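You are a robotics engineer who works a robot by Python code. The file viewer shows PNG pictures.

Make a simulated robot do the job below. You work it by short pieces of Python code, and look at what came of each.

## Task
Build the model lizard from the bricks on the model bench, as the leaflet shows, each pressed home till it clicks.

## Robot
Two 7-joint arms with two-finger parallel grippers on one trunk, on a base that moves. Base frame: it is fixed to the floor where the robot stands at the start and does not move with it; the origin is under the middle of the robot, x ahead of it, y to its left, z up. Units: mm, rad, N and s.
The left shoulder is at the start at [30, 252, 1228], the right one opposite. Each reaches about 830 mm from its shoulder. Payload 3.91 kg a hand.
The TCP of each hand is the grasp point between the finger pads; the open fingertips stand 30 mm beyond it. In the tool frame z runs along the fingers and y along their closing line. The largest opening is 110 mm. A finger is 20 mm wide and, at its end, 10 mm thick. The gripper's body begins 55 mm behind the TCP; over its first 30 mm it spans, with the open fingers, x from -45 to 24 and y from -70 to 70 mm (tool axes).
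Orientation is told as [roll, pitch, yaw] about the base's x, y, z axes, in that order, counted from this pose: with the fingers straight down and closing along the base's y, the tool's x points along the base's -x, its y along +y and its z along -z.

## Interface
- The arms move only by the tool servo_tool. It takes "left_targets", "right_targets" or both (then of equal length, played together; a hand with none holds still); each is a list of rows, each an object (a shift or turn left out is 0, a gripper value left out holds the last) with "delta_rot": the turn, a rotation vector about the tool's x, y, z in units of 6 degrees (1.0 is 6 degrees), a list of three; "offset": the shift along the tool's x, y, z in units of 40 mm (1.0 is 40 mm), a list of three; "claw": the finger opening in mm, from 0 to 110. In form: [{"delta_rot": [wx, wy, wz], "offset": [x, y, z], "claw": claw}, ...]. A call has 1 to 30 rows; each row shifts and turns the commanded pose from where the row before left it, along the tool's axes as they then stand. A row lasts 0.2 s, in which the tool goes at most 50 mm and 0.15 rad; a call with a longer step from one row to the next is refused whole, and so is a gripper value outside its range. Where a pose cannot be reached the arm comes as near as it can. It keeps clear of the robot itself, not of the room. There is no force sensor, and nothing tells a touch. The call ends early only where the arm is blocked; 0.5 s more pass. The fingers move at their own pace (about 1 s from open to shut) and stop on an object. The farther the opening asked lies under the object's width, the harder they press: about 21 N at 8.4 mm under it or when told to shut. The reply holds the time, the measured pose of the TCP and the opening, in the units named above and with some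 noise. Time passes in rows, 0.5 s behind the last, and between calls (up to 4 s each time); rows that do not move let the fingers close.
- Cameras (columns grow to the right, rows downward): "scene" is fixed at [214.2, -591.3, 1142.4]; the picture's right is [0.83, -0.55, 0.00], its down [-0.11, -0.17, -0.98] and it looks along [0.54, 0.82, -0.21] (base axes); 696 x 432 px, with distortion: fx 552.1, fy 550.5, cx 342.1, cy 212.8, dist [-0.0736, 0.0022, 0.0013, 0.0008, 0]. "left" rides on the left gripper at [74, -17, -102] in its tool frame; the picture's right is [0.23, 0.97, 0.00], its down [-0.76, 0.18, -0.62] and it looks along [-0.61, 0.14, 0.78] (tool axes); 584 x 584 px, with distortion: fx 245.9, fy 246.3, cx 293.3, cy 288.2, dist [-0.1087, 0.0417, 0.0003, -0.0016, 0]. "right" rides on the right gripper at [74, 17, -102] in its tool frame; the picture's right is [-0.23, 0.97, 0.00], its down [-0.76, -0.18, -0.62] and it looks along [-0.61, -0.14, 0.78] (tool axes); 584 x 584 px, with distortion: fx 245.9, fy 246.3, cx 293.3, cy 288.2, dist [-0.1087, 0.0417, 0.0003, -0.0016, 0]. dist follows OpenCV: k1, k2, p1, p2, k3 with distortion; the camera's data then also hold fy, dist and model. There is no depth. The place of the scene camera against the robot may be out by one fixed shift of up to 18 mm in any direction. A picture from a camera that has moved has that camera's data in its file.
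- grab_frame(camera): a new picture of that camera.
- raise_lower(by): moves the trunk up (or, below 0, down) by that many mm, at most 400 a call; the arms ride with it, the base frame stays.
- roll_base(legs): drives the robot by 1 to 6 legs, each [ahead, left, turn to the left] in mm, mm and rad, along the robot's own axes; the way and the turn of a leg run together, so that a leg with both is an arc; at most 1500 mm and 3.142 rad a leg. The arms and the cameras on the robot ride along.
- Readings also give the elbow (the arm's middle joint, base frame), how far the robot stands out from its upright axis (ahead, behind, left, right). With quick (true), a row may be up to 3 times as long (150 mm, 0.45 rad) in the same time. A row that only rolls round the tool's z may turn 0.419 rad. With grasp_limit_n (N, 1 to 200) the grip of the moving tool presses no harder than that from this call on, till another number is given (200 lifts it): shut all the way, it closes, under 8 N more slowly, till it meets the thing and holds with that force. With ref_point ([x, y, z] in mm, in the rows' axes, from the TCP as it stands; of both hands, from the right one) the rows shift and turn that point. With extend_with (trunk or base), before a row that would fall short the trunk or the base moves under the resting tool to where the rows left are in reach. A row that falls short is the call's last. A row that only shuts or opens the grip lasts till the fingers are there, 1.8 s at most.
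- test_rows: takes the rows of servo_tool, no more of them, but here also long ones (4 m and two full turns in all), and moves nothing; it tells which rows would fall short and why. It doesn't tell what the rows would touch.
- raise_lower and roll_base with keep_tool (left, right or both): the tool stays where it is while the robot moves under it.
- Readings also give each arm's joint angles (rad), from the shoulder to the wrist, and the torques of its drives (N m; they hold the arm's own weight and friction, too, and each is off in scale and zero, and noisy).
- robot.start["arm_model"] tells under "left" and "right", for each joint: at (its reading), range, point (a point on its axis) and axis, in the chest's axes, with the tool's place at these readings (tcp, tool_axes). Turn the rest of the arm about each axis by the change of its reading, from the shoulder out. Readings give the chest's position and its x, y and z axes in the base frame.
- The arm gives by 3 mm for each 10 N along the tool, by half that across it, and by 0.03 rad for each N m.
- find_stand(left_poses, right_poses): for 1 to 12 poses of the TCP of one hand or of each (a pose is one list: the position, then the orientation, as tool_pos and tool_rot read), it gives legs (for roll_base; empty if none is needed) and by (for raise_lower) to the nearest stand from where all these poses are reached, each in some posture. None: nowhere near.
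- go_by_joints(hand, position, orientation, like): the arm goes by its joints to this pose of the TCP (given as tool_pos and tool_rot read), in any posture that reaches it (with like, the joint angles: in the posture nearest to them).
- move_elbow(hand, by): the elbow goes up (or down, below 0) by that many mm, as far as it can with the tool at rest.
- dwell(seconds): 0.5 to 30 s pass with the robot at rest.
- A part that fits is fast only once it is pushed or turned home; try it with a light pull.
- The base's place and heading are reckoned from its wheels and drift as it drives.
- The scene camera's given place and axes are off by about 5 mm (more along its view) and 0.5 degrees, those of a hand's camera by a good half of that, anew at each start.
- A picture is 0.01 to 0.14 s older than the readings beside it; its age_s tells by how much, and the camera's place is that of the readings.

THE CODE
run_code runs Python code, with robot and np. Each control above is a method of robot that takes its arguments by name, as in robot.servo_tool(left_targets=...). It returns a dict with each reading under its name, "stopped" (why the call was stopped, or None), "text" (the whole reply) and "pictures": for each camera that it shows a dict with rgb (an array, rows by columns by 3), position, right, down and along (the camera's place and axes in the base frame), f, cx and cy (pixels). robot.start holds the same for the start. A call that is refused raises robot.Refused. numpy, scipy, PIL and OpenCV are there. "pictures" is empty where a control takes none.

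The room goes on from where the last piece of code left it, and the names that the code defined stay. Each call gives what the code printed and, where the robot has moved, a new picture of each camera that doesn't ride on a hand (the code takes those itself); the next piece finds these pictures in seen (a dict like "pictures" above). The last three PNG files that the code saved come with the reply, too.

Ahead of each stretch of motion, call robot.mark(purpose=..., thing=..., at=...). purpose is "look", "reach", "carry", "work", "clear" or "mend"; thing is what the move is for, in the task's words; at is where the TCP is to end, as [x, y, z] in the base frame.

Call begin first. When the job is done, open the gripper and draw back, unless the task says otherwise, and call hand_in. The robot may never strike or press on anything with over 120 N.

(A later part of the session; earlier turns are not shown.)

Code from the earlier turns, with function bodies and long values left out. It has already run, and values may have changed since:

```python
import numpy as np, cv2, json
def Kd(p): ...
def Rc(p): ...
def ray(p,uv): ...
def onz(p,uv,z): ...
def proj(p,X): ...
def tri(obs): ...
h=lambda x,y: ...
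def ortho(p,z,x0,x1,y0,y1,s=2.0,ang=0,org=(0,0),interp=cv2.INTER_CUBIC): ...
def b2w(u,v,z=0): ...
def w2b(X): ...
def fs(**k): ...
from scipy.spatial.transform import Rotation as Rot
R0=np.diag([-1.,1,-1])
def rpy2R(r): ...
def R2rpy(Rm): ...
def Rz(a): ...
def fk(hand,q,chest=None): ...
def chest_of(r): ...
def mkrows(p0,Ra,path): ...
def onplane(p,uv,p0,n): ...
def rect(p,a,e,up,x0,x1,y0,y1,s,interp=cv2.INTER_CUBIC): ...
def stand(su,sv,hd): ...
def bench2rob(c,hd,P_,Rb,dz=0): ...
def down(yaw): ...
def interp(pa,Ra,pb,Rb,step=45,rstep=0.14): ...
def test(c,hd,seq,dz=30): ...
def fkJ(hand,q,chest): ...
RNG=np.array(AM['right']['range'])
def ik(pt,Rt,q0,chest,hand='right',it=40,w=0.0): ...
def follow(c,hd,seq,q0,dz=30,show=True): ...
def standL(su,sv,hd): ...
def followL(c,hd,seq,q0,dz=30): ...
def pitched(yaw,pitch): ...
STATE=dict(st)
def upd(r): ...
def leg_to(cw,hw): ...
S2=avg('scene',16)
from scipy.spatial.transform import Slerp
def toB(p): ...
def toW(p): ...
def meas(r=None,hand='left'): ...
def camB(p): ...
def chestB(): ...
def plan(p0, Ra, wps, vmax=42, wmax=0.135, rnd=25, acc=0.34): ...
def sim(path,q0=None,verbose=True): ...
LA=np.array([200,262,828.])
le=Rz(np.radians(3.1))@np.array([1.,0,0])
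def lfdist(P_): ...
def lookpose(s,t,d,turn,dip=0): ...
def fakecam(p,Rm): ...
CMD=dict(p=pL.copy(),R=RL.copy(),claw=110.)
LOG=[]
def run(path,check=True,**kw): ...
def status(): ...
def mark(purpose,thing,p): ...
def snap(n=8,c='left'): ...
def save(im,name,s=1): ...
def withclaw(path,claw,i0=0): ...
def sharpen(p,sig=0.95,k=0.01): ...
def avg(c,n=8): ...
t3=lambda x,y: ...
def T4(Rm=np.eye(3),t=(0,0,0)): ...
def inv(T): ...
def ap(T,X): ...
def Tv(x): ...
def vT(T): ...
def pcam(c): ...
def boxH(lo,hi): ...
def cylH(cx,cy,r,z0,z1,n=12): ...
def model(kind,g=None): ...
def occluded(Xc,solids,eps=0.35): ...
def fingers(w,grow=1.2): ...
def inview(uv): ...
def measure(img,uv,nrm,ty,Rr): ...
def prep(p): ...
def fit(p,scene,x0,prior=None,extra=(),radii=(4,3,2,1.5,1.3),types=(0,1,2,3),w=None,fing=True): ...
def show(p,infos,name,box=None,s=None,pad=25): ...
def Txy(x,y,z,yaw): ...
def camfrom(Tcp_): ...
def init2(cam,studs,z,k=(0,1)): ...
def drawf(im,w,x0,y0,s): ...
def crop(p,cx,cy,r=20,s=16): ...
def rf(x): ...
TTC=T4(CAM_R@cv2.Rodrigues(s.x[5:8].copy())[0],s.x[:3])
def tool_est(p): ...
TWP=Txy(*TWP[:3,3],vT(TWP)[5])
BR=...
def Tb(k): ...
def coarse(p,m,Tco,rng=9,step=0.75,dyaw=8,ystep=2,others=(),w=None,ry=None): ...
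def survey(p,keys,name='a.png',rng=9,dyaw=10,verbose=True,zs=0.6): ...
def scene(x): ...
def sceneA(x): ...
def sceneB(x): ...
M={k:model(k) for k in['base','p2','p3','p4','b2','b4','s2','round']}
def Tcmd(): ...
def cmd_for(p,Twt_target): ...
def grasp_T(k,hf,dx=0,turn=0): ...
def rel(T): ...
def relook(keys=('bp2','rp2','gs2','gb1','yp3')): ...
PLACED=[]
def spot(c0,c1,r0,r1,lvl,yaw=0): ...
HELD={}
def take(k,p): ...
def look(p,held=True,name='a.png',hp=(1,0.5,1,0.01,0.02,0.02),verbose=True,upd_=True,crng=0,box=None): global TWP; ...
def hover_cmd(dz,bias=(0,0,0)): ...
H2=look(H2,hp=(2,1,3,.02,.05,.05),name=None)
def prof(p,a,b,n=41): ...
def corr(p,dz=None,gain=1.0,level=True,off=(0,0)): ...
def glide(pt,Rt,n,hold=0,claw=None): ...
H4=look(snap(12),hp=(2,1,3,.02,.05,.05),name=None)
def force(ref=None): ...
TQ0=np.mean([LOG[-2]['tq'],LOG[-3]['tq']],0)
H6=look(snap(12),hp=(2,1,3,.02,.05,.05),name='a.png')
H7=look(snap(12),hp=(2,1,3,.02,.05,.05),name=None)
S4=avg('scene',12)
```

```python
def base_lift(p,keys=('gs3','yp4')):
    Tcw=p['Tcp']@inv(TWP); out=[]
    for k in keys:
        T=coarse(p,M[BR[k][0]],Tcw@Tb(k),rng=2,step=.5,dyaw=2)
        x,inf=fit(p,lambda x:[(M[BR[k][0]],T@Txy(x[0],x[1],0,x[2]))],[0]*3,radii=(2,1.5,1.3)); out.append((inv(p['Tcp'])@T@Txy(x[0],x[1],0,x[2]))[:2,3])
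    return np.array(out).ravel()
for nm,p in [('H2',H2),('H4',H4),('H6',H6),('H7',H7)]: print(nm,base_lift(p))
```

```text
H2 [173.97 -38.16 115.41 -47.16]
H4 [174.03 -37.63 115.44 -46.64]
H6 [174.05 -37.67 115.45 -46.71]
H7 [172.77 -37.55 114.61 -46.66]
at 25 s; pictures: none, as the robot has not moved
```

```python
from scipy.spatial import ConvexHull
WEDGE=ConvexHull(np.array([LA+s_*le+Rz(np.radians(3.1))@np.array([0,v_,z_]) for s_ in(-3,423) for v_,z_ in[(-5,-12),(152,262),(200,-12),(195,60)]])).equations
def wdist(X): return (np.asarray(X).reshape(-1,3)@WEDGE[:,:3].T+WEDGE[:,3]).max(1)
def handpts(w):
    P_=[[x,y*(w/2+10),30] for x in(-10,10) for y in(-1,1)]+[[x,y*(w/2+18),z] for x in(-10,10) for y in(-1,1) for z in(8,-30)]
    P_+=[[x,y,z] for x in(-45,-10,24) for y in(-70,-35,0,35,70) for z in(-55,-95)]+[[x,y,z] for x in(50,105) for y in(-45,12) for z in(-80,-135)]
    return np.array(P_,float)
def clear(path,w=50,verbose=True):
    q=np.array(STATE['left_joint angles']); ch=chestB(); hc=ac=1e9; worst=0; mg=9; hp0=handpts(w); wall=1e9
    for pp,RR,_ in path:
        q,e1,e2,pts=ik(pp,RR,q,ch,hand='left',w=0,it=20); worst=max(worst,e1+300*e2); H_=pp+hp0@RR.T
        arm=np.r_[np.linspace(pts[3],pts[5],10),np.linspace(pts[5],pp-100*RR[:,2],4)]
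        hc=min(hc,wdist(H_).min()); ac=min(ac,(wdist(arm)-np.r_[np.linspace(62,55,10),[55,50,45,45]]).min()); mg=min(mg,np.minimum(q-RNG[:,0],RNG[:,1]-q).min()); wall=min(wall,722-H_[:,1].max(),722-62-arm[:,1].max())
    if verbose: print('rows %d hand clear %.0f arm clear %.0f wall %.0f ik err %.0f margin %.2f'%(len(path),hc,ac,wall,worst,mg),'q',q)
    return min(hc,ac,wall)
def done(p):
    global TWP
    PLACED.append((HELD['k'],HELD['kind'],HELD['goal'])); BR.pop(HELD['k']); HELD.clear()
def setTWP(T,a=1.0):
    global TWP
    v=vT(TWP); w_=np.r_[T[:2,3],np.arctan2(T[1,0],T[0,0])]
    TWP=Txy(v[0]+a*(w_[0]-v[0]),v[1]+a*(w_[1]-v[1]),v[2],v[5]+a*(w_[2]-v[5]))
done(H7); TWP[2,3]=823.4; ZT=817.0
BR['bp1'][2]+=4; 
for k in['gp4','gp3','yp2','gp2','gp1','yp1','rp1','os']: BR[k][2]+=4
BIAS=np.array([-1.0,0.7,-0.5])
T=grasp_T('bp1',28); tp,tR=T[:3,3]-BIAS,T[:3,:3]
p_=CMD['p']
path=plan(p_,CMD['R'],[(p_+[0,0,30],CMD['R']),([215,185,895],down(-35)),([100,290,892],down(-60)),(tp+[0,-8,10],tR),(tp,tR)],rnd=30)
path=[(p_,CMD['R'],46)]+path; clear(path)
mark('clear','blue 2x4 plate',p_+[0,0,30]); run(path[:1]); 
mark('reach','second blue 2x4 plate',tp-[0,0,25]); run(path[1:]); status()
A1=snap(12); save(prep(A1)['sh'][:360],'b.png',2)
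```

```text
rows 17 hand clear 17 arm clear 8 wall 184 ik err 0 margin 0.16 q [ 0.72  2.07 -1.94  2.17  0.96 -0.31  0.04]
t 29.6 tcp [ 79.98 409.15 873.3 ] err [-3.02  0.85 -2.2 ] rot err mrad [ 3.9  3.7 -2.1] w 45.9 q [ 0.73  2.06 -1.96  2.17  0.95 -0.32  0.04] tq [-2.51 13.63  1.05  1.16 -0.05 -0.3  -0.1 ] elbow [  30.  476. 1362.] chest [ 219.  -213.9 1261.9]
at 30 s; pictures: scene, b.png
```

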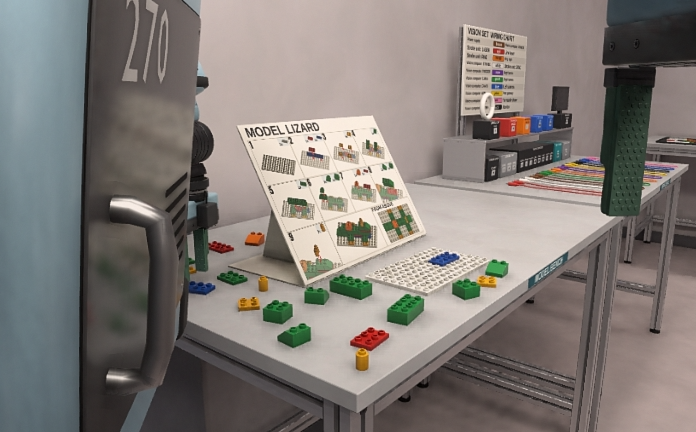

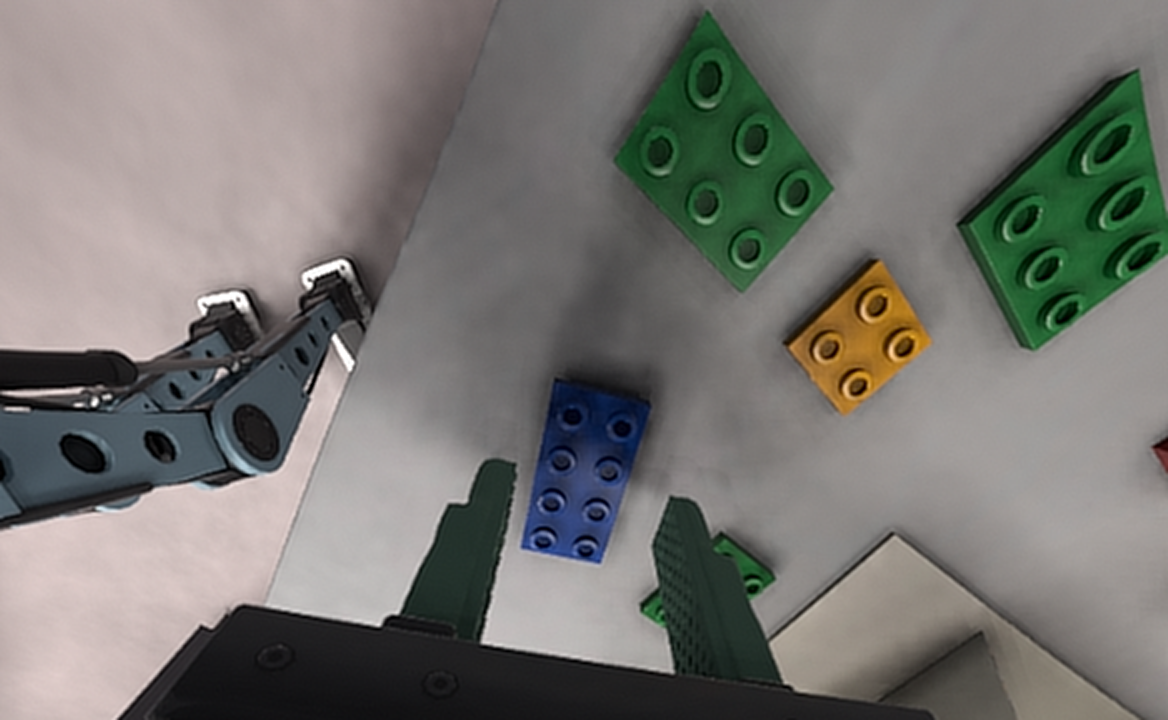

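```python
S5=avg('scene',8)
def shift(a,b,box):
    x0,y0,x1,y1=box; A=a['rgb'][y0:y1,x0:x1].astype(np.float32).mean(2); B=b['rgb'][y0:y1,x0:x1].astype(np.float32).mean(2)
    W=np.eye(2,3,dtype=np.float32); cv2.findTransformECC(A,B,W,cv2.MOTION_TRANSLATION,(3,100,1e-6),None,1); return W[:,2]
print('leaflet shift px',shift(S2,S5,(235,115,380,200)))
inf=survey(A1,['bp1','gp3','yp2','gp2'])
print(vT(A1['Twt'])[:3]-CMD['p'],Rot.from_matrix(A1['Twt'][:3,:3]@CMD['R'].T).as_rotvec()*1e3)
q=np.array(LOG[-3]['q']); ch=chestB(); hp0=handpts(46)
for pp,RR,_ in path[1:]:
    q,e1,e2,pts=ik(pp,RR,q,ch,hand='left',w=0,it=20); fa=np.linspace(pts[3],pts[5],10)
    print(pp.round(),'hand %.0f'%lfdist(pp+hp0@RR.T).min(),'forearm %.0f'%lfdist(fa).min(),pts[3].round())
```

```text
leaflet shift px [-0.01  0.02]
plane dz 0.42 tilt [-0.06  0.34] sd [0.11 0.81 1.11] mad 0.14
bp1 [ 78.83 404.97] yaw -68.9 n 206 mad 0.16 moved [-3.17 -4.03]
gp3 [ 59.73 497.87] yaw -3.5 n 163 mad 0.21 moved [-5.27 -5.13]
yp2 [121.05 492.2 ] yaw -6.3 n 135 mad 0.13 moved [-5.95 -3.8 ]
gp2 [144.92 541.71] yaw -5.8 n 163 mad 0.09 moved [-5.08 -3.29]
[-3.43  0.28 -2.18] [ 2.86  2.72 -0.92]
[457. 150. 875.] hand 92 forearm 166 [ 192.  269. 1171.]
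[445. 152. 890.] hand 95 forearm 154 [ 189.  291. 1183.]
[408. 157. 893.] hand 89 forearm 136 [ 178.  329. 1195.]
[369. 163. 893.] hand 82 forearm 130 [ 165.  359. 1207.]
[330. 168. 894.] hand 75 forearm 128 [ 153.  382. 1219.]
[291. 174. 894.] hand 69 forearm 128 [ 141.  401. 1231.]
[252. 180. 895.] hand 63 forearm 128 [ 129.  416. 1242.]
[214. 189. 895.] hand 54 forearm 131 [ 117.  429. 1253.]
[184. 213. 894.] hand 33 forearm 132 [ 101.  445. 1270.]
[155. 240. 893.] hand 24 forearm 133 [  83.  458. 1289.]
[125. 267. 893.] hand 28 forearm 135 [  66.  468. 1309.]
[101. 296. 892.] hand 30 forearm 134 [  50.  474. 1328.]
[ 93. 334. 889.] hand 21 forearm 118 [  37.  477. 1347.]
[ 87. 373. 887.] hand 27 forearm 109 [  30.  476. 1362.]
[ 84. 398. 882.] hand 42 forearm 109 [  31.  474. 1366.]
[ 83. 408. 876.] hand 52 forearm 110 [  33.  474. 1363.]
at 30 s; pictures: a.png
```

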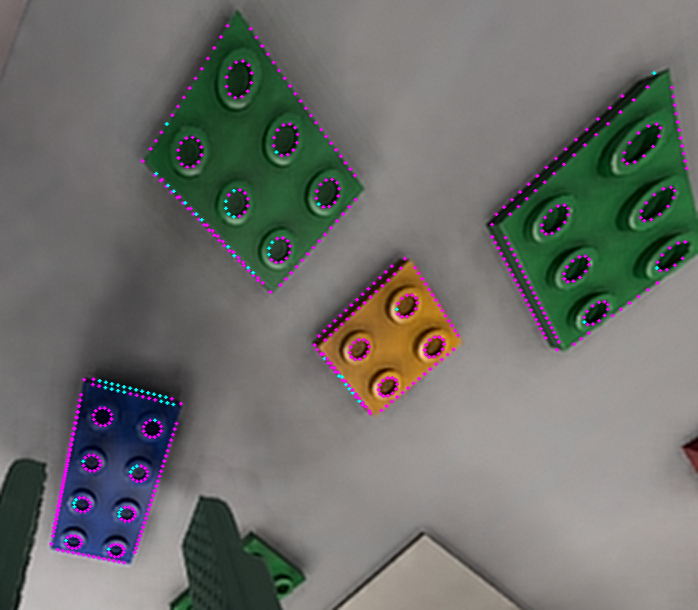

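```python
def clear(path,w=50,verbose=True):
    q=np.array(STATE['left_joint angles']); ch=chestB(); hc=ac=1e9; worst=0; mg=9; hp0=handpts(w); wall=1e9
    for pp,RR,_ in path:
        q,e1,e2,pts=ik(pp,RR,q,ch,hand='left',w=0,it=20); worst=max(worst,e1+300*e2); H_=pp+hp0@RR.T
        arm=np.r_[np.linspace(pts[3],pts[5],10),np.linspace(pts[5],pp-100*RR[:,2],4)]
        hc=min(hc,lfdist(H_).min(),np.where(H_[:,2]<1000,np.maximum(wdist(H_),lfdist(H_)*(wdist(H_)>0)*(H_[:,0]<230)),999).min()); ac=min(ac,(lfdist(arm)-np.r_[np.linspace(62,55,10),[55,50,45,45]]).min()); mg=min(mg,np.minimum(q-RNG[:,0],RNG[:,1]-q).min()); wall=min(wall,722-H_[:,1].max(),722-62-arm[:,1].max())
    if verbose: print('rows %d hand clear %.0f arm clear %.0f wall %.0f ik err %.0f margin %.2f'%(len(path),hc,ac,wall,worst,mg),'q',q)
    return min(hc,ac,wall)
gp,gR=cmd_for(A1,grasp_T('bp1',2.5)); print(gp-CMD['p'])
path=plan(CMD['p'],CMD['R'],[(gp+[0,0,14],gR),(gp,gR)],vmax=14,rnd=6,acc=0.4)
run(withclaw(path,42)+[(gp,gR,42),(gp,gR,0)]); status()
A3=snap(12); inf=survey(A3,['bp1','gp3','yp2','gp2'],rng=3,dyaw=2,name=None)
take('bp1',A3); print('brick in tool',rel(T4(R0)@HELD['T']))
def inhand(p,name=None,hp=(2,1,3,.02,.05,.05),crng=0):
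    m=M[HELD['kind']]; T0=HELD['T']; Cc=inv(TTC); best=None
    for dz in (0,-2.2,-4.4):
        y,inf2=fit(p,lambda y:[(m,Cc@T0@Tv(y))],[0,0,dz,0,0,0],prior=hp,radii=(3,2.5,2,1.5,1.3)); sc=(inf2['wt']*np.exp(-(inf2['r']/0.4)**2)).sum()
        if best is None or sc>best[0]: best=(sc,y,inf2)
    sc,y,inf2=best; HELD['T']=T0@Tv(y); print('in hand: slip',rel(Tv(y)),'now',rel(T4(R0)@HELD['T']),'mad %.2f n %d'%(inf2['mad'],inf2['n']),'w',p['w'])
    if name: show(p,[inf2],name)
mark('carry','second blue 2x4 plate',[392,152,856])
run(glide(gp+[0,-3,14],gR,1)+[(gp+[0,-6,36],gR,None)]); status()
A4=snap(12); inhand(A4,'a.png')
```

```text
[ -0.68  -3.67 -23.81]
t 31.1 tcp [ 80.   405.26 850.  ] err [-2.32  0.63 -1.69] rot err mrad [ 0.1  1.6 -1.5] w 31.1 q [ 0.81  1.99 -2.04  2.12  0.86 -0.33  0.11] tq [-2.02 11.92  0.72  1.36 -0.05 -0.22 -0.11] elbow [  39.  479. 1335.] chest [ 218.8 -213.9 1261.9]
plane dz 0.53 tilt [-1.9  -0.76] sd [0.1 0.9 1.2] mad 0.14
bp1 [ 79.49 406.56] yaw -69.5 n 142 mad 0.17 moved [0.66 1.59]
gp3 [ 58.64 498.7 ] yaw -3.5 n 143 mad 0.15 moved [-1.09  0.83]
yp2 [120.   493.04] yaw -6.3 n 133 mad 0.10 moved [-1.05  0.83]
gp2 [143.88 542.56] yaw -5.7 n 73 mad 0.17 moved [-1.04  0.85]
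brick in tool [ -0.82   0.19 -32.45  -0.53   1.13  -9.35]
t 32.0 tcp [ 82.33 398.75 885.7 ] err [ 0.01  0.12 -1.99] rot err mrad [-0.9  1.3 -3.5] w 30.9 q [ 0.69  2.09 -1.9   2.21  0.97 -0.33  0.03] tq [-2.28 12.9   0.68  0.91  0.04 -0.1  -0.12] elbow [  28.  473. 1370.] chest [ 218.9 -213.9 1261.9]
in hand: slip [ 0.45  0.14 -0.69 -2.32 -7.3   0.69] now [ -0.37   0.32 -33.14  -2.88  -6.17  -8.66] mad 0.17 n 166 w 30.9
at 32 s; pictures: scene, a.png
```

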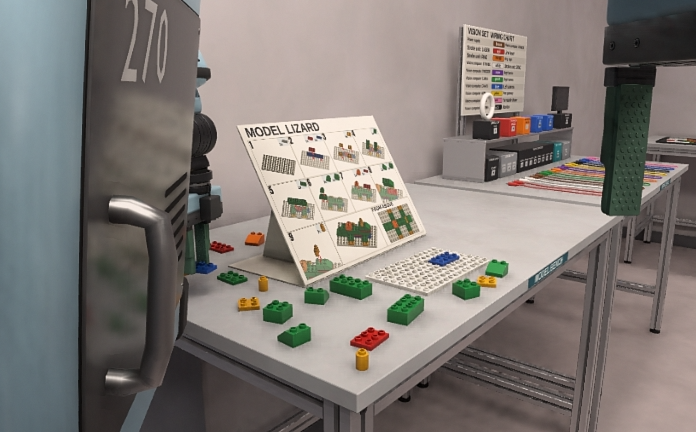

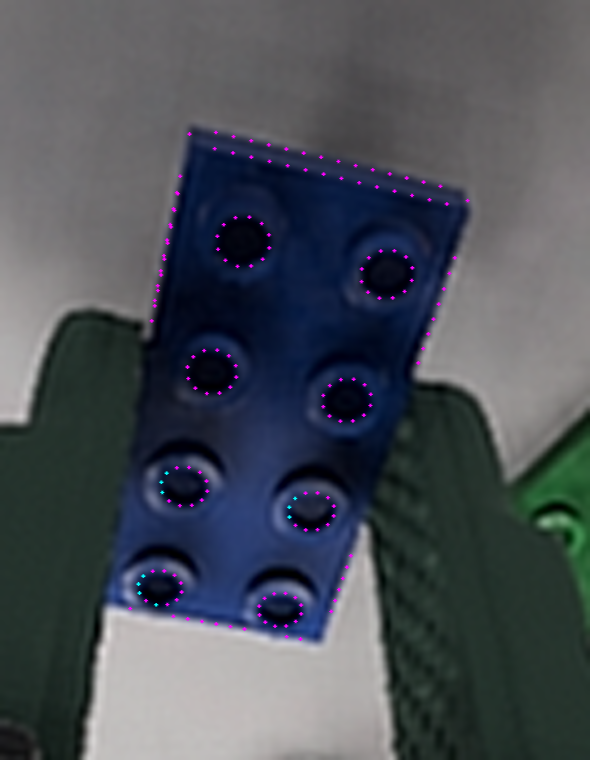

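```python
HELD['goal']=spot(4,7,3,4,0)
hp_,hR=hover_cmd(15,bias=-np.array([-1.0,0.6,-1.0])); print(hp_)
path=plan(CMD['p'],CMD['R'],[([72,280,890],down(-55)),([185,160,892],down(-25)),(hp_+[-25,0,20],hR),(hp_,hR)],rnd=30)
if clear(path,31)>25:
    run(path); status()
    H1=snap(12); inhand(H1); H1=look(H1)
```

```text
[395.45 151.22 872.54]
rows 14 hand clear 34 arm clear 58 wall 176 ik err 0 margin 0.09 q [ 1.26  1.22 -1.59  1.23  1.57 -1.12  0.77]
t 35.2 tcp [392.97 150.55 869.9 ] err [-2.47 -0.67 -2.64] rot err mrad [-1.9 -2.1 -2.6] w 30.9 q [ 1.27  1.23 -1.61  1.25  1.58 -1.11  0.78] tq [12.1   7.3   5.96  0.2  -0.02 -0.17 -0.1 ] elbow [ 182.  325. 1198.] chest [ 219.5 -215.4 1260.7]
in hand: slip [ 0.02  0.07 -0.15 10.38 -0.67  2.95] now [ -0.35   0.39 -33.29   7.49  -6.87  -5.67] mad 0.17 n 164 w 30.9
plate fit n 668 mad 0.13 sd [0.01 0.01 0.03] | tool in plate [95.53 63.22 46.33] | vision-cmd [-2.06  0.25 -2.8 ] [-5.1  4.4 -1.6] | plate by readings [ 0.   -0.47 -0.12  3.86 -6.09 -1.42]
held fit n 164 mad 0.17 slip [-0.01  0.01  0.01  0.8   0.15  0.1 ] sd [0.11 0.05 0.17 4.56 3.4  1.44]
BRICK vs GOAL [-1.18 -0.46 13.06  6.04  3.78  1.4 ]
at 35 s; pictures: scene, a.png
```

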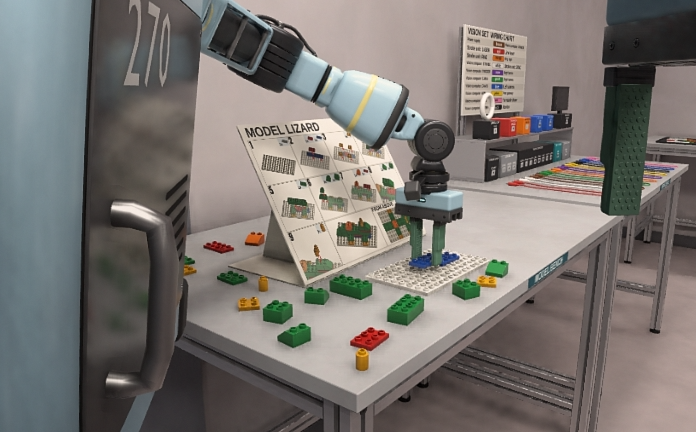

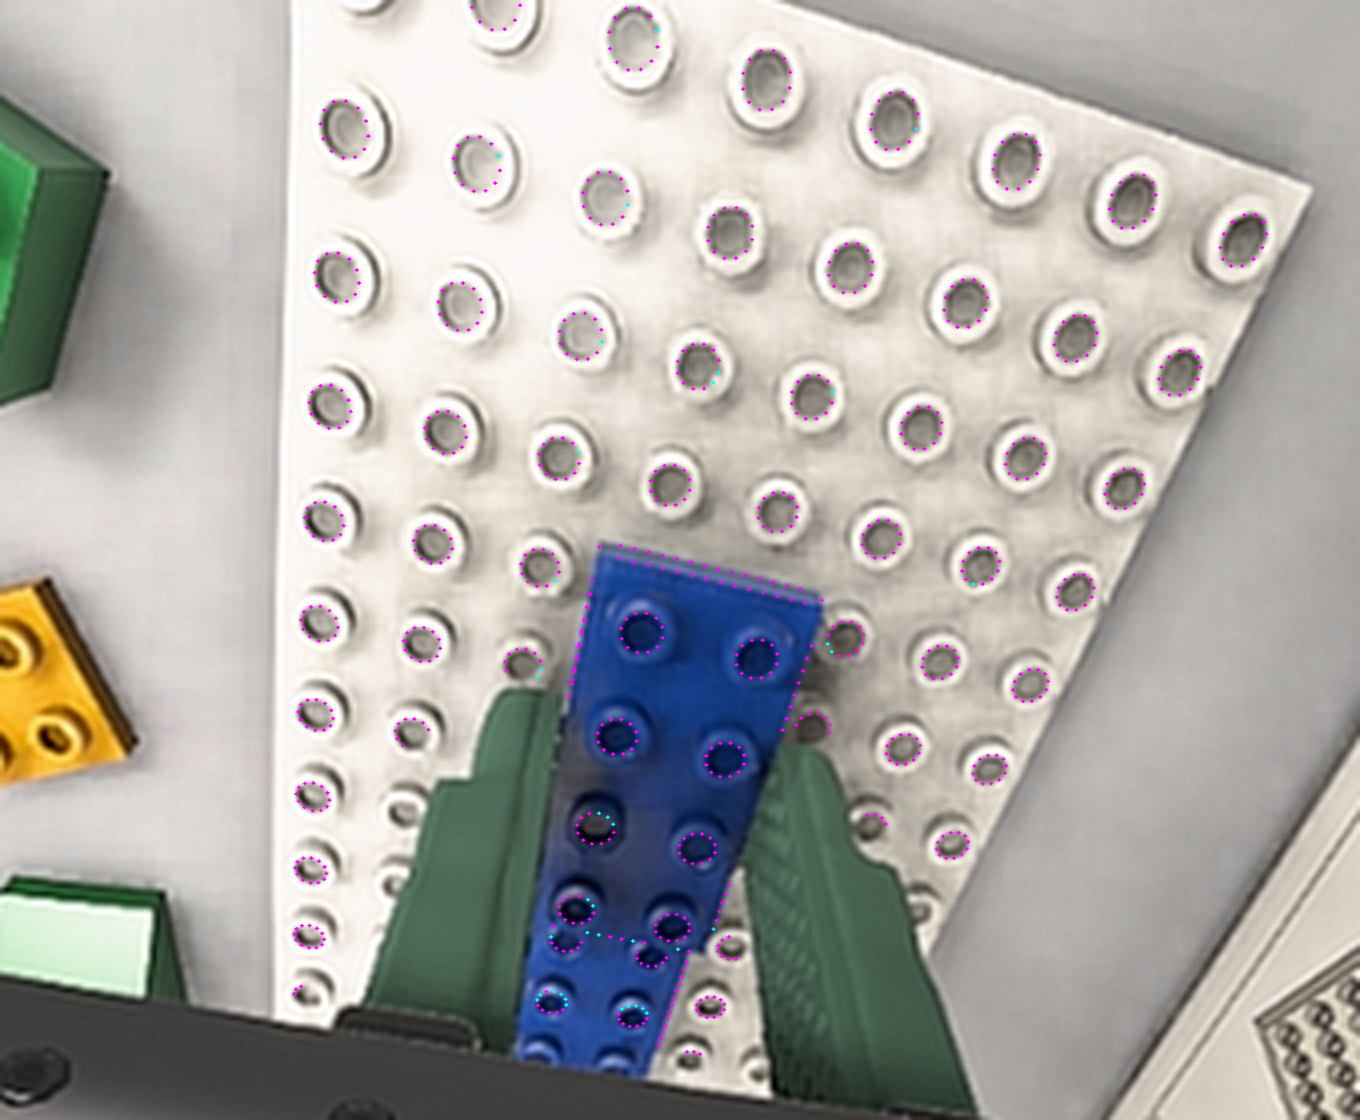

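```python
EX=[]
def step(p,dz,off=(0,0),gain=0.8,n=2,name=None,hp=(1,0.5,1,.01,.02,.02),nf=12):
    cp_,cR_=corr(p,dz=dz,off=off); dl=cp_-CMD['p']; dl[:2]*=gain
    cR_=Slerp([0,1],Rot.from_matrix(np.array([CMD['R'],cR_])))(gain).as_matrix(); q0=np.array(STATE['left_joint angles'])
    run(glide(CMD['p']+dl,cR_,n)); p2=look(snap(nf),name=name,hp=hp)
    act=TWP[:3,:3]@(p2['Tpt'][:3,3]-p['Tpt'][:3,3]); print('commanded',dl,'actual',act,'w',p2['w']); EX.append((dl,act)); return p2
H2=step(H1,5.3,off=(-0.2,0.12))
```

```text
plate fit n 649 mad 0.13 sd [0.01 0.01 0.03] | tool in plate [96.04 63.98 39.  ] | vision-cmd [-2.18  0.55 -2.39] [-3.5  7.7 -0.4] | plate by readings [ 0.11  0.08  0.12  1.09 -5.63 -1.88]
held fit n 162 mad 0.17 slip [-0.07 -0.03  0.09 -2.02  1.84  0.09] sd [0.11 0.05 0.17 4.59 3.54 1.41]
BRICK vs GOAL [-0.68  0.35  5.81  6.64  3.93  1.6 ]
commanded [ 0.65  0.45 -7.75] actual [ 0.53  0.75 -7.34] w 30.9
at 36 s; pictures: scene
```

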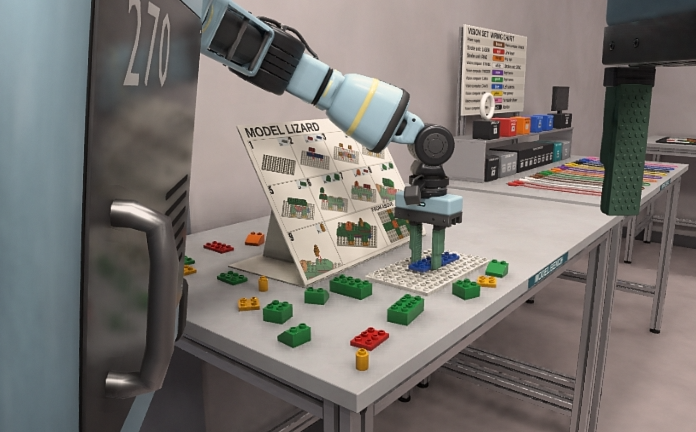

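```python
cp_,cR_=corr(H2,dz=4.6,off=(0.3,0.12),gain=1.0); dl=cp_-CMD['p']; dl[:2]*=0.85
mark('work','second blue 2x4 plate',CMD['p']+dl-[0,0,5])
p1=CMD['p']+dl
run([(p1,cR_,None),(p1-[0,0,2],cR_,None),(p1-[0,0,4],cR_,None)]); status()
H3=look(snap(12),name=None)
```

```text
t 36.8 tcp [395.24 151.4  860.5 ] err [-1.55 -0.07  0.92] rot err mrad [-4.7  0.2  1.1] w 30.9 q [ 1.25  1.21 -1.61  1.22  1.58 -1.08  0.77] tq [ 9.47  5.7   5.04 -0.07  0.17 -0.05 -0.11] elbow [ 182.  322. 1194.] chest [ 219.  -215.5 1260.8]
plate fit n 650 mad 0.14 sd [0.01 0.01 0.03] | tool in plate [97.28 64.29 36.5 ] | vision-cmd [-1.63  1.03  0.33] [-4.   3.6  0.3] | plate by readings [ 0.5  -1.25  0.47  0.06 -3.16 -0.27]
held fit n 163 mad 0.16 slip [-0.   -0.01  0.   -0.57 -0.21  0.32] sd [0.11 0.05 0.17 4.52 3.54 1.4 ]
BRICK vs GOAL [ 0.87  0.63  3.32  5.41 -5.65  1.05]
at 37 s; pictures: scene
```

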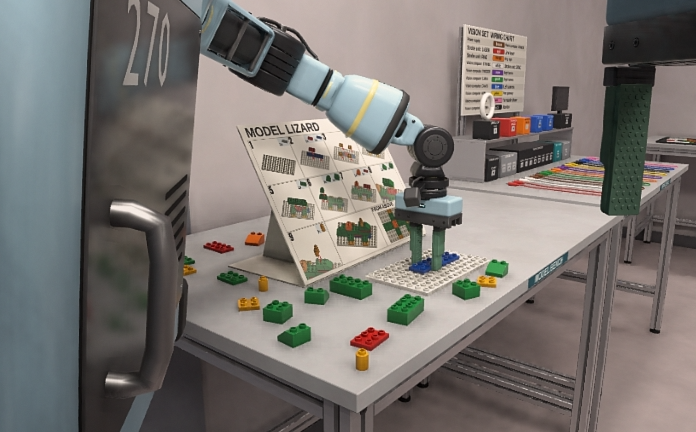

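```python
p1=CMD['p']+[-0.45,-0.5,0]
run([(p1,CMD['R'],None),(p1-[0,0,0.7],CMD['R'],None)]); status()
H4=look(snap(12),name=None)
```

```text
t 37.5 tcp [395.27 151.5  860.5 ] err [-1.07  0.52  1.62] rot err mrad [-4.7  0.2  1.1] w 30.9 q [ 1.25  1.21 -1.61  1.22  1.58 -1.08  0.76] tq [ 8.02  4.25  4.13  0.31  0.15  0.14 -0.12] elbow [ 182.  322. 1194.] chest [ 219.4 -214.8 1261.6]
plate fit n 650 mad 0.13 sd [0.01 0.01 0.03] | tool in plate [97.3  64.29 36.5 ] | vision-cmd [-1.16  1.53  1.02] [-3.9  4.2  0.3] | plate by readings [ 0.55 -1.19  0.43 -0.05 -3.22 -0.26]
held fit n 161 mad 0.16 slip [ 0.    0.01 -0.02  0.78  0.22  0.27] sd [0.11 0.05 0.17 4.46 3.52 1.36]
BRICK vs GOAL [ 0.87  0.64  3.3   6.26 -4.84  1.32]
at 38 s; pictures: scene
```

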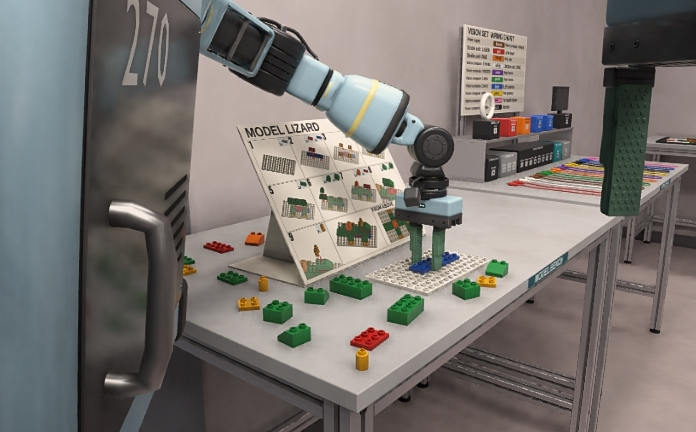

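```python
p1=CMD['p']+[0,0,4.2]
run(glide(p1,CMD['R'],2)); status()
H5=look(snap(12),name=None)
```

```text
t 38.3 tcp [394.81 153.01 861.5 ] err [-1.53  2.03 -1.58] rot err mrad [-4.7  0.2  1.1] w 30.9 q [ 1.25  1.22 -1.61  1.23  1.57 -1.08  0.77] tq [12.05  6.71  6.16  0.09  0.02 -0.25 -0.12] elbow [ 180.  323. 1196.] chest [ 219.5 -215.2 1259.2]
plate fit n 653 mad 0.14 sd [0.01 0.01 0.03] | tool in plate [97.12 64.51 37.19] | vision-cmd [-1.33  1.76 -2.49] [-4.3  4.4  0.6] | plate by readings [ 0.    0.28  0.64  0.7  -5.51 -0.2 ]
held fit n 161 mad 0.16 slip [ 0.01 -0.   -0.   -0.82 -1.21 -0.  ] sd [0.11 0.05 0.17 4.58 3.52 1.44]
BRICK vs GOAL [ 0.7   0.85  3.98  5.08 -5.85  1.58]
at 38 s; pictures: scene
```

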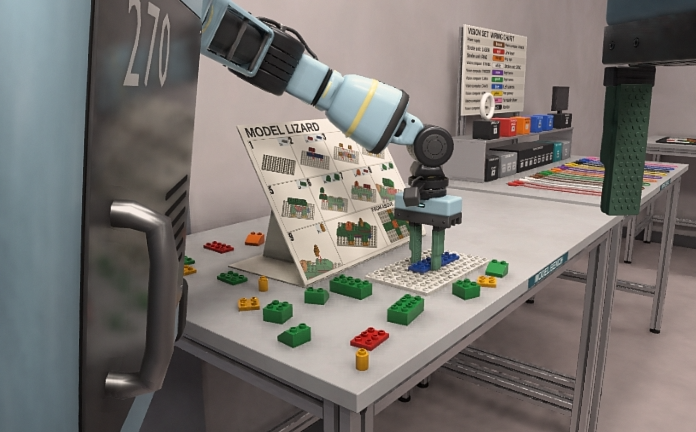

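```python
H6=step(H5,3.9,off=(0.3,0.12),gain=0.9,n=1)
```

```text
plate fit n 644 mad 0.13 sd [0.01 0.01 0.03] | tool in plate [96.13 63.25 37.7 ] | vision-cmd [-1.97  1.18 -1.89] [-4.7  4.3  1.9] | plate by readings [ 0.08  0.35  0.33  1.22 -5.03  0.39]
held fit n 162 mad 0.16 slip [-0.06  0.01  0.09  1.96  2.23  0.21] sd [0.11 0.05 0.17 4.56 3.56 1.41]
BRICK vs GOAL [-0.35 -0.4   4.59  6.99 -3.82  1.76]
commanded [-0.37 -0.66 -0.09] actual [-1.01 -1.24  0.52] w 30.9
at 39 s; pictures: scene
```

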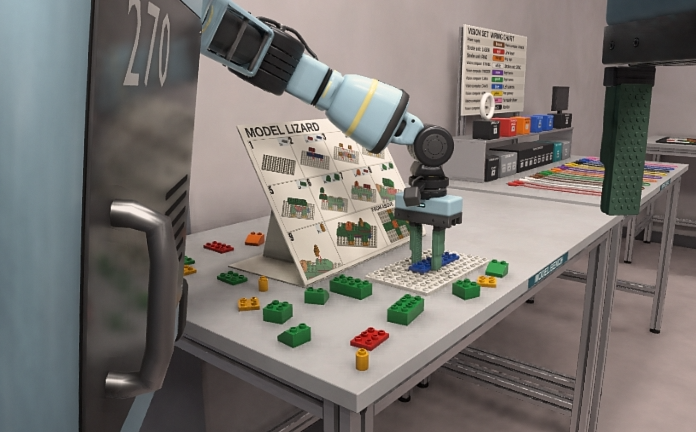

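```python
p1=CMD['p']+[0.45,0.4,-0.5]
run([(p1,CMD['R'],None),(p1-[0,0,1.5],CMD['R'],None),(p1-[0,0,3.2],CMD['R'],None)]); status()
H7=look(snap(12),name=None)
```

```text
t 39.7 tcp [394.67 151.27 861.1 ] err [-1.74  0.55  1.81] rot err mrad [-5.1  0.3  2.6] w 30.9 q [ 1.25  1.22 -1.61  1.23  1.57 -1.08  0.77] tq [ 9.02  5.04  4.75  0.16  0.17  0.12 -0.12] elbow [ 178.  323. 1195.] chest [ 219.  -214.3 1260.4]
plate fit n 645 mad 0.14 sd [0.01 0.01 0.03] | tool in plate [96.92 63.72 36.51] | vision-cmd [-1.63  1.23  0.62] [-3.7  4.2  2.2] | plate by readings [ 0.49 -0.45  0.32  0.18 -3.79  0.18]
held fit n 161 mad 0.16 slip [ 0.05  0.   -0.07 -0.15 -1.07 -0.29] sd [0.11 0.05 0.17 4.47 3.52 1.38]
BRICK vs GOAL [ 0.49  0.1   3.33  7.8  -5.    1.69]
at 40 s; pictures: scene
```

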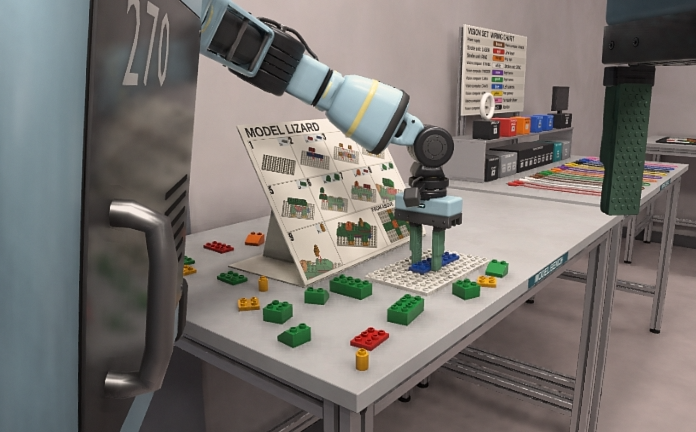

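```python
FT=32.5
p1=CMD['p']+[0,0,2.2]; R_=CMD['R']
run([(p1,R_,None),(p1,R_,37)]); 
p2=p1+[0,0,7.0]
run([(p2,R_,None),(p2,R_,None),(p2,R_,0)]); status()
H8=snap(12); HELD['T']=HELD['T']@T4(t=[0,0,-6.8]); inhand(H8); H8=look(H8,hp=(2,1,3,.02,.05,.05))
```

```text
t 41.4 tcp [393.49 152.17 867.1 ] err [-2.92  1.45 -1.39] rot err mrad [-5.1  0.3  0.6] w 24.7 q [ 1.26  1.23 -1.6   1.25  1.57 -1.09  0.78] tq [11.05  6.69  6.24 -0.22  0.07 -0.13 -0.13] elbow [ 182.  325. 1196.] chest [ 220.4 -213.  1260.7]
in hand: slip [ 0.49 -0.07 -0.8  -4.1  -6.42 -3.21] now [  0.09   0.36 -40.78   3.37 -11.32  -8.21] mad 0.21 n 149 w 24.7
plate fit n 670 mad 0.13 sd [0.01 0.01 0.03] | tool in plate [96.62 63.86 43.13] | vision-cmd [-1.92  1.38 -1.96] [-5.   4.4  1.7] | plate by readings [-0.55 -0.09 -0.28  0.52 -4.67 -0.89]
held fit n 149 mad 0.21 slip [-0.   -0.01  0.01 -0.82 -0.11 -0.16] sd [0.12 0.07 0.2  6.15 4.24 1.88]
BRICK vs GOAL [  0.7    0.17   2.36   1.58 -11.33  -2.15]
at 41 s; pictures: scene, a.png
```

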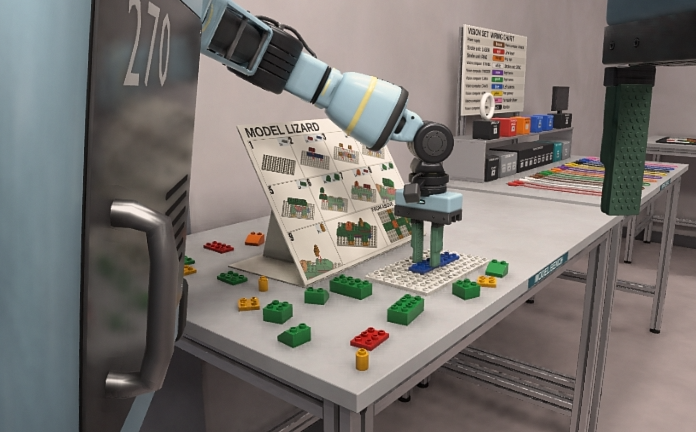

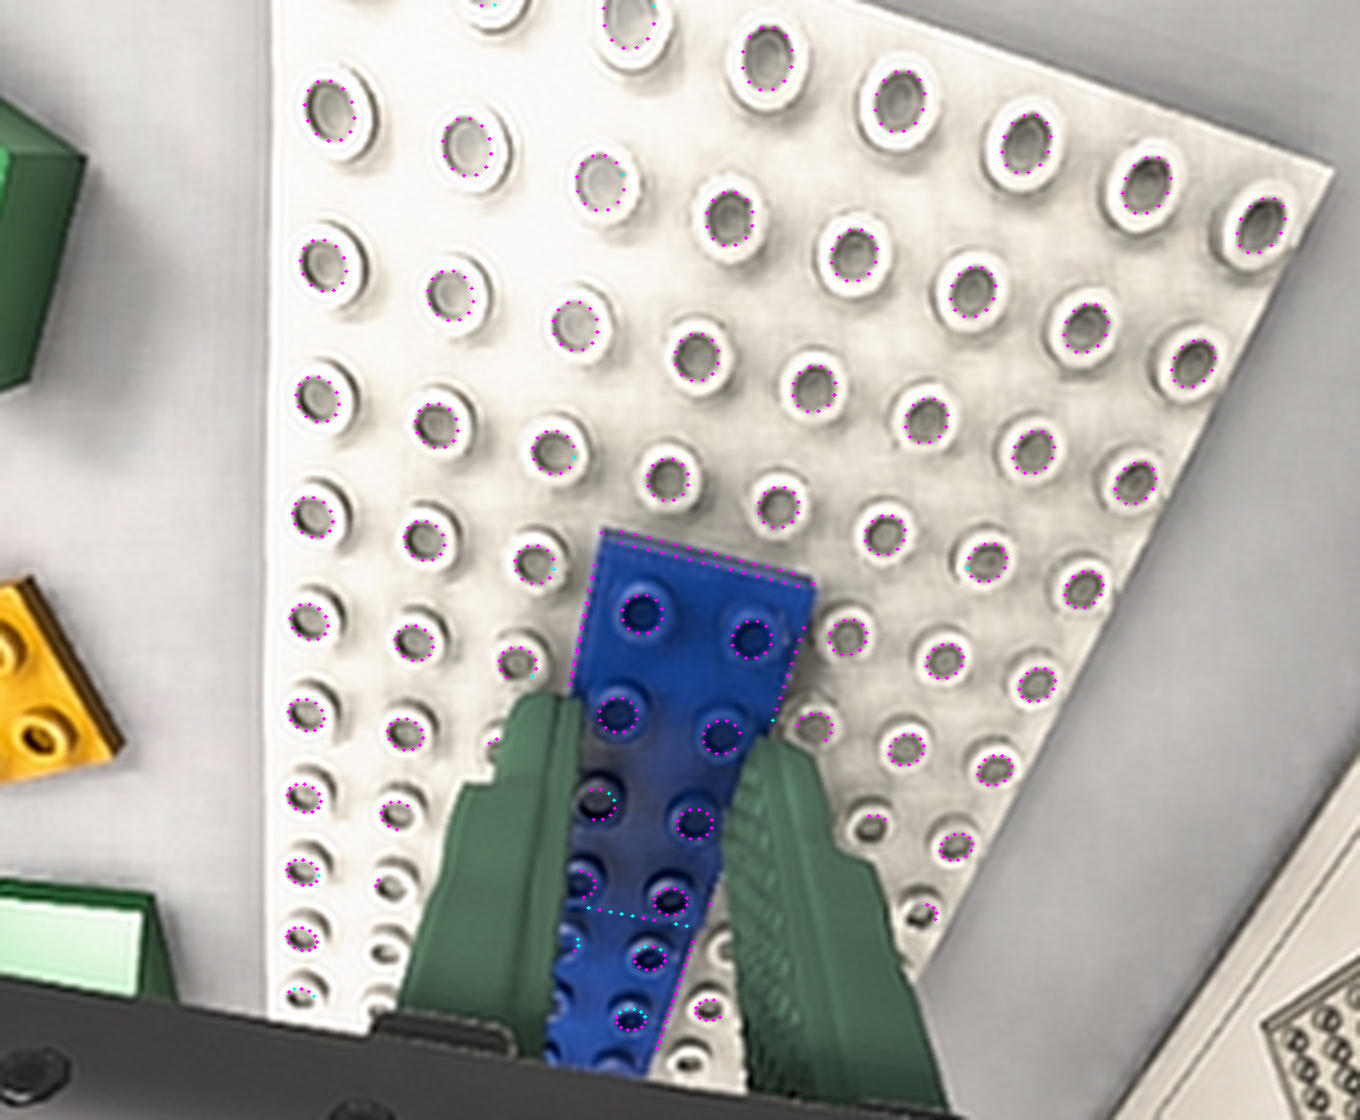

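```python
TQ0=np.mean([LOG[-1]['tq'],LOG[-2]['tq']],0)
run(glide(CMD['p']+[0,0,-15.5],CMD['R'],4)); status(); print(force(TQ0))
H9=snap(12); H9=look(H9,hp=(2,1,3,.02,.05,.05),name=None)
```

```text
t 42.5 tcp [394.15 152.27 862.  ] err [-2.26  1.55  9.01] rot err mrad [-6.1 -3.7  2.5] w 24.7 q [ 1.24  1.22 -1.59  1.23  1.57 -1.08  0.77] tq [ 3.55  2.45  0.18  0.8   0.05  0.24 -0.07] elbow [ 181.  323. 1192.] chest [ 217.4 -216.1 1261.4]
(array([-1.62,  2.29, 21.47]), np.float64(19.430005514120598))
plate fit n 659 mad 0.13 sd [0.01 0.01 0.03] | tool in plate [96.5  63.87 38.77] | vision-cmd [-2.04  1.39  9.17] [-6.7 -0.4  3.2] | plate by readings [-0.07  0.37  0.    0.95 -3.12 -0.43]
held fit n 142 mad 0.17 slip [-0.11  0.06  0.92  7.8   4.79 -1.62] sd [0.12 0.07 0.19 5.97 4.23 1.75]
BRICK vs GOAL [  0.65   0.18  -1.09   7.86 -11.39  -2.2 ]
at 43 s; pictures: scene
```

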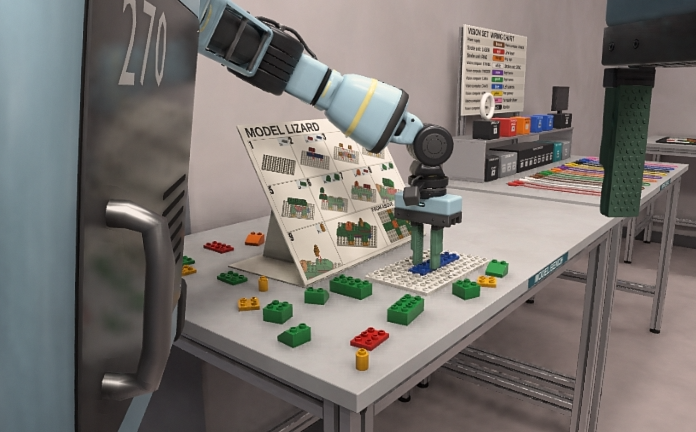

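```python
run(glide(CMD['p']+[0,0,12.8],CMD['R'],3)); status(); print(force(TQ0))
H10=look(snap(16),hp=(2,1,3,.02,.05,.05),name=None)
def seat(p,items,tilt=False):
    out=[]
    for n,k,T in items:
        ex=[(M[k2],p['Tcp']@T2) for n2,k2,T2 in PLACED if n2!=n]+([(M[HELD['kind']],inv(TTC)@HELD['T'])] if HELD and HELD['k']!=n else [])
        try:
            x,inf=fit(p,lambda x:[(M[k],p['Tcp']@T@Tv([0,0,x[0],x[1],x[2],0]))],[0.3,0,0],prior=[5]+[.05 if tilt else 1e-5]*2,extra=ex,radii=(3,2,1.5,1.3))
            print('  seat',n,'dz %.2f'%x[0],'tilt',x[1:]*1e3,'sd %.2f n %d mad %.2f'%(inf['sd'][0],inf['n'],inf['mad'])); out.append(x[0])
        except Exception as e: print('  seat',n,'not seen')
    return out
seat(H10,PLACED+[(HELD['k'],HELD['kind'],HELD['goal'])]); print(base_lift(H9,('gs3','yp4')),base_lift(H10,('gs3','yp4')))
```

```text
t 43.6 tcp [393.85 151.32 865.3 ] err [-2.56  0.6  -0.49] rot err mrad [-5.1  0.3  0.6] w 24.4 q [ 1.25  1.23 -1.59  1.25  1.56 -1.09  0.78] tq [11.53  6.77  6.45 -0.37  0.08 -0.18 -0.13] elbow [ 179.  324. 1196.] chest [ 220.  -214.5 1261.2]
(array([-3.01,  0.71,  0.39]), np.float64(-2.1092910943788623))
plate fit n 654 mad 0.12 sd [0.01 0.01 0.03] | tool in plate [96.53 63.88 38.75] | vision-cmd [-2.01  1.4  -3.64] [-6.8  0.8  2.9] | plate by readings [-0.29 -0.69  3.58  1.79 -0.98 -2.11]
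held fit n 140 mad 0.15 slip [-0.09 -0.05  0.18 -0.2   0.6   0.25] sd [0.11 0.07 0.19 5.86 4.1  1.76]
BRICK vs GOAL [ 0.55  0.14 -0.93  7.48 -9.63 -2.25]
  seat bp2 dz 0.73 tilt [0. 0.] sd 0.11 n 43 mad 0.32
  seat bp1 dz -0.04 tilt [0. 0.] sd 0.06 n 141 mad 0.19
[173.37 -38.01 114.54 -47.16] [172.52 -36.41 114.25 -45.3 ]
at 44 s; pictures: scene
```

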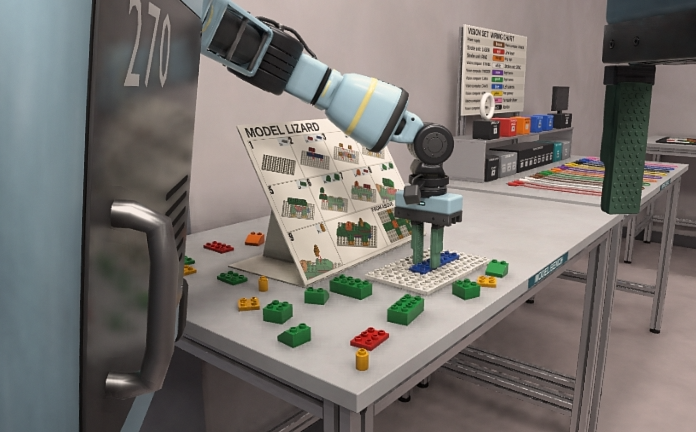

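```python
p1=CMD['p']+[0,0,-2.6]; R_=CMD['R']
mark('clear','second blue 2x4 plate',p1+[0,0,28])
run([(p1,R_,None),(p1,R_,None),(p1,R_,46),(p1+[0,0,12],R_,None),(p1+[0,0,28],R_,None)]); status()
done(H10)
V1=look(snap(20),held=False,box=(200,130,420,345)); seat(V1,PLACED); seat(V1,PLACED,True)
def freefit(p,items):
    for n,k,T in items:
        ex=[(M[k2],p['Tcp']@T2) for n2,k2,T2 in PLACED if n2!=n]
        x,inf=fit(p,lambda x:[(M[k],p['Tcp']@T@Tv(x))],[0]*6,prior=[3,3,3,.02,.02,.02],extra=ex,radii=(2,1.5,1.3)); print('  free',n,rel(Tv(x)),'n %d mad %.2f'%(inf['n'],inf['mad']))
freefit(V1,PLACED)
save(crop(V1,290,245,75,7),'b.png')
```

```text
t 45.2 tcp [394.74 151.14 890.6 ] err [-1.68  0.42 -0.59] rot err mrad [-7.1 -2.6  1.5] w 45.7 q [ 1.28  1.26 -1.57  1.3   1.55 -1.15  0.8 ] tq [11.58  6.32  6.46 -0.01  0.12 -0.18 -0.14] elbow [ 180.  335. 1206.] chest [ 220.1 -214.4 1261.3]
plate fit n 1117 mad 0.15 sd [0.01 0.01 0.04] | tool in plate [96.6  63.77 66.44] | vision-cmd [-1.94  1.28 -1.35] [-6.6  0.2  4.8] | plate by readings [ 0.99 -0.77 -0.07  0.7  -3.64 -2.44]
  seat bp2 dz 0.58 tilt [-0.  0.] sd 0.08 n 164 mad 0.30
  seat bp1 dz -0.23 tilt [ 0. -0.] sd 0.07 n 209 mad 0.16
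  seat bp2 dz 0.52 tilt [-17.12   7.5 ] sd 0.11 n 170 mad 0.27
  seat bp1 dz -0.16 tilt [ 5.87 -2.73] sd 0.09 n 209 mad 0.16
  free bp2 [  2.13   0.23  -1.43  -1.08 -18.3   -1.45] n 164 mad 0.17
  free bp1 [ 0.13 -0.01 -0.34  2.32 -7.22 -2.65] n 209 mad 0.15
at 45 s; pictures: scene, a.png, b.png
```

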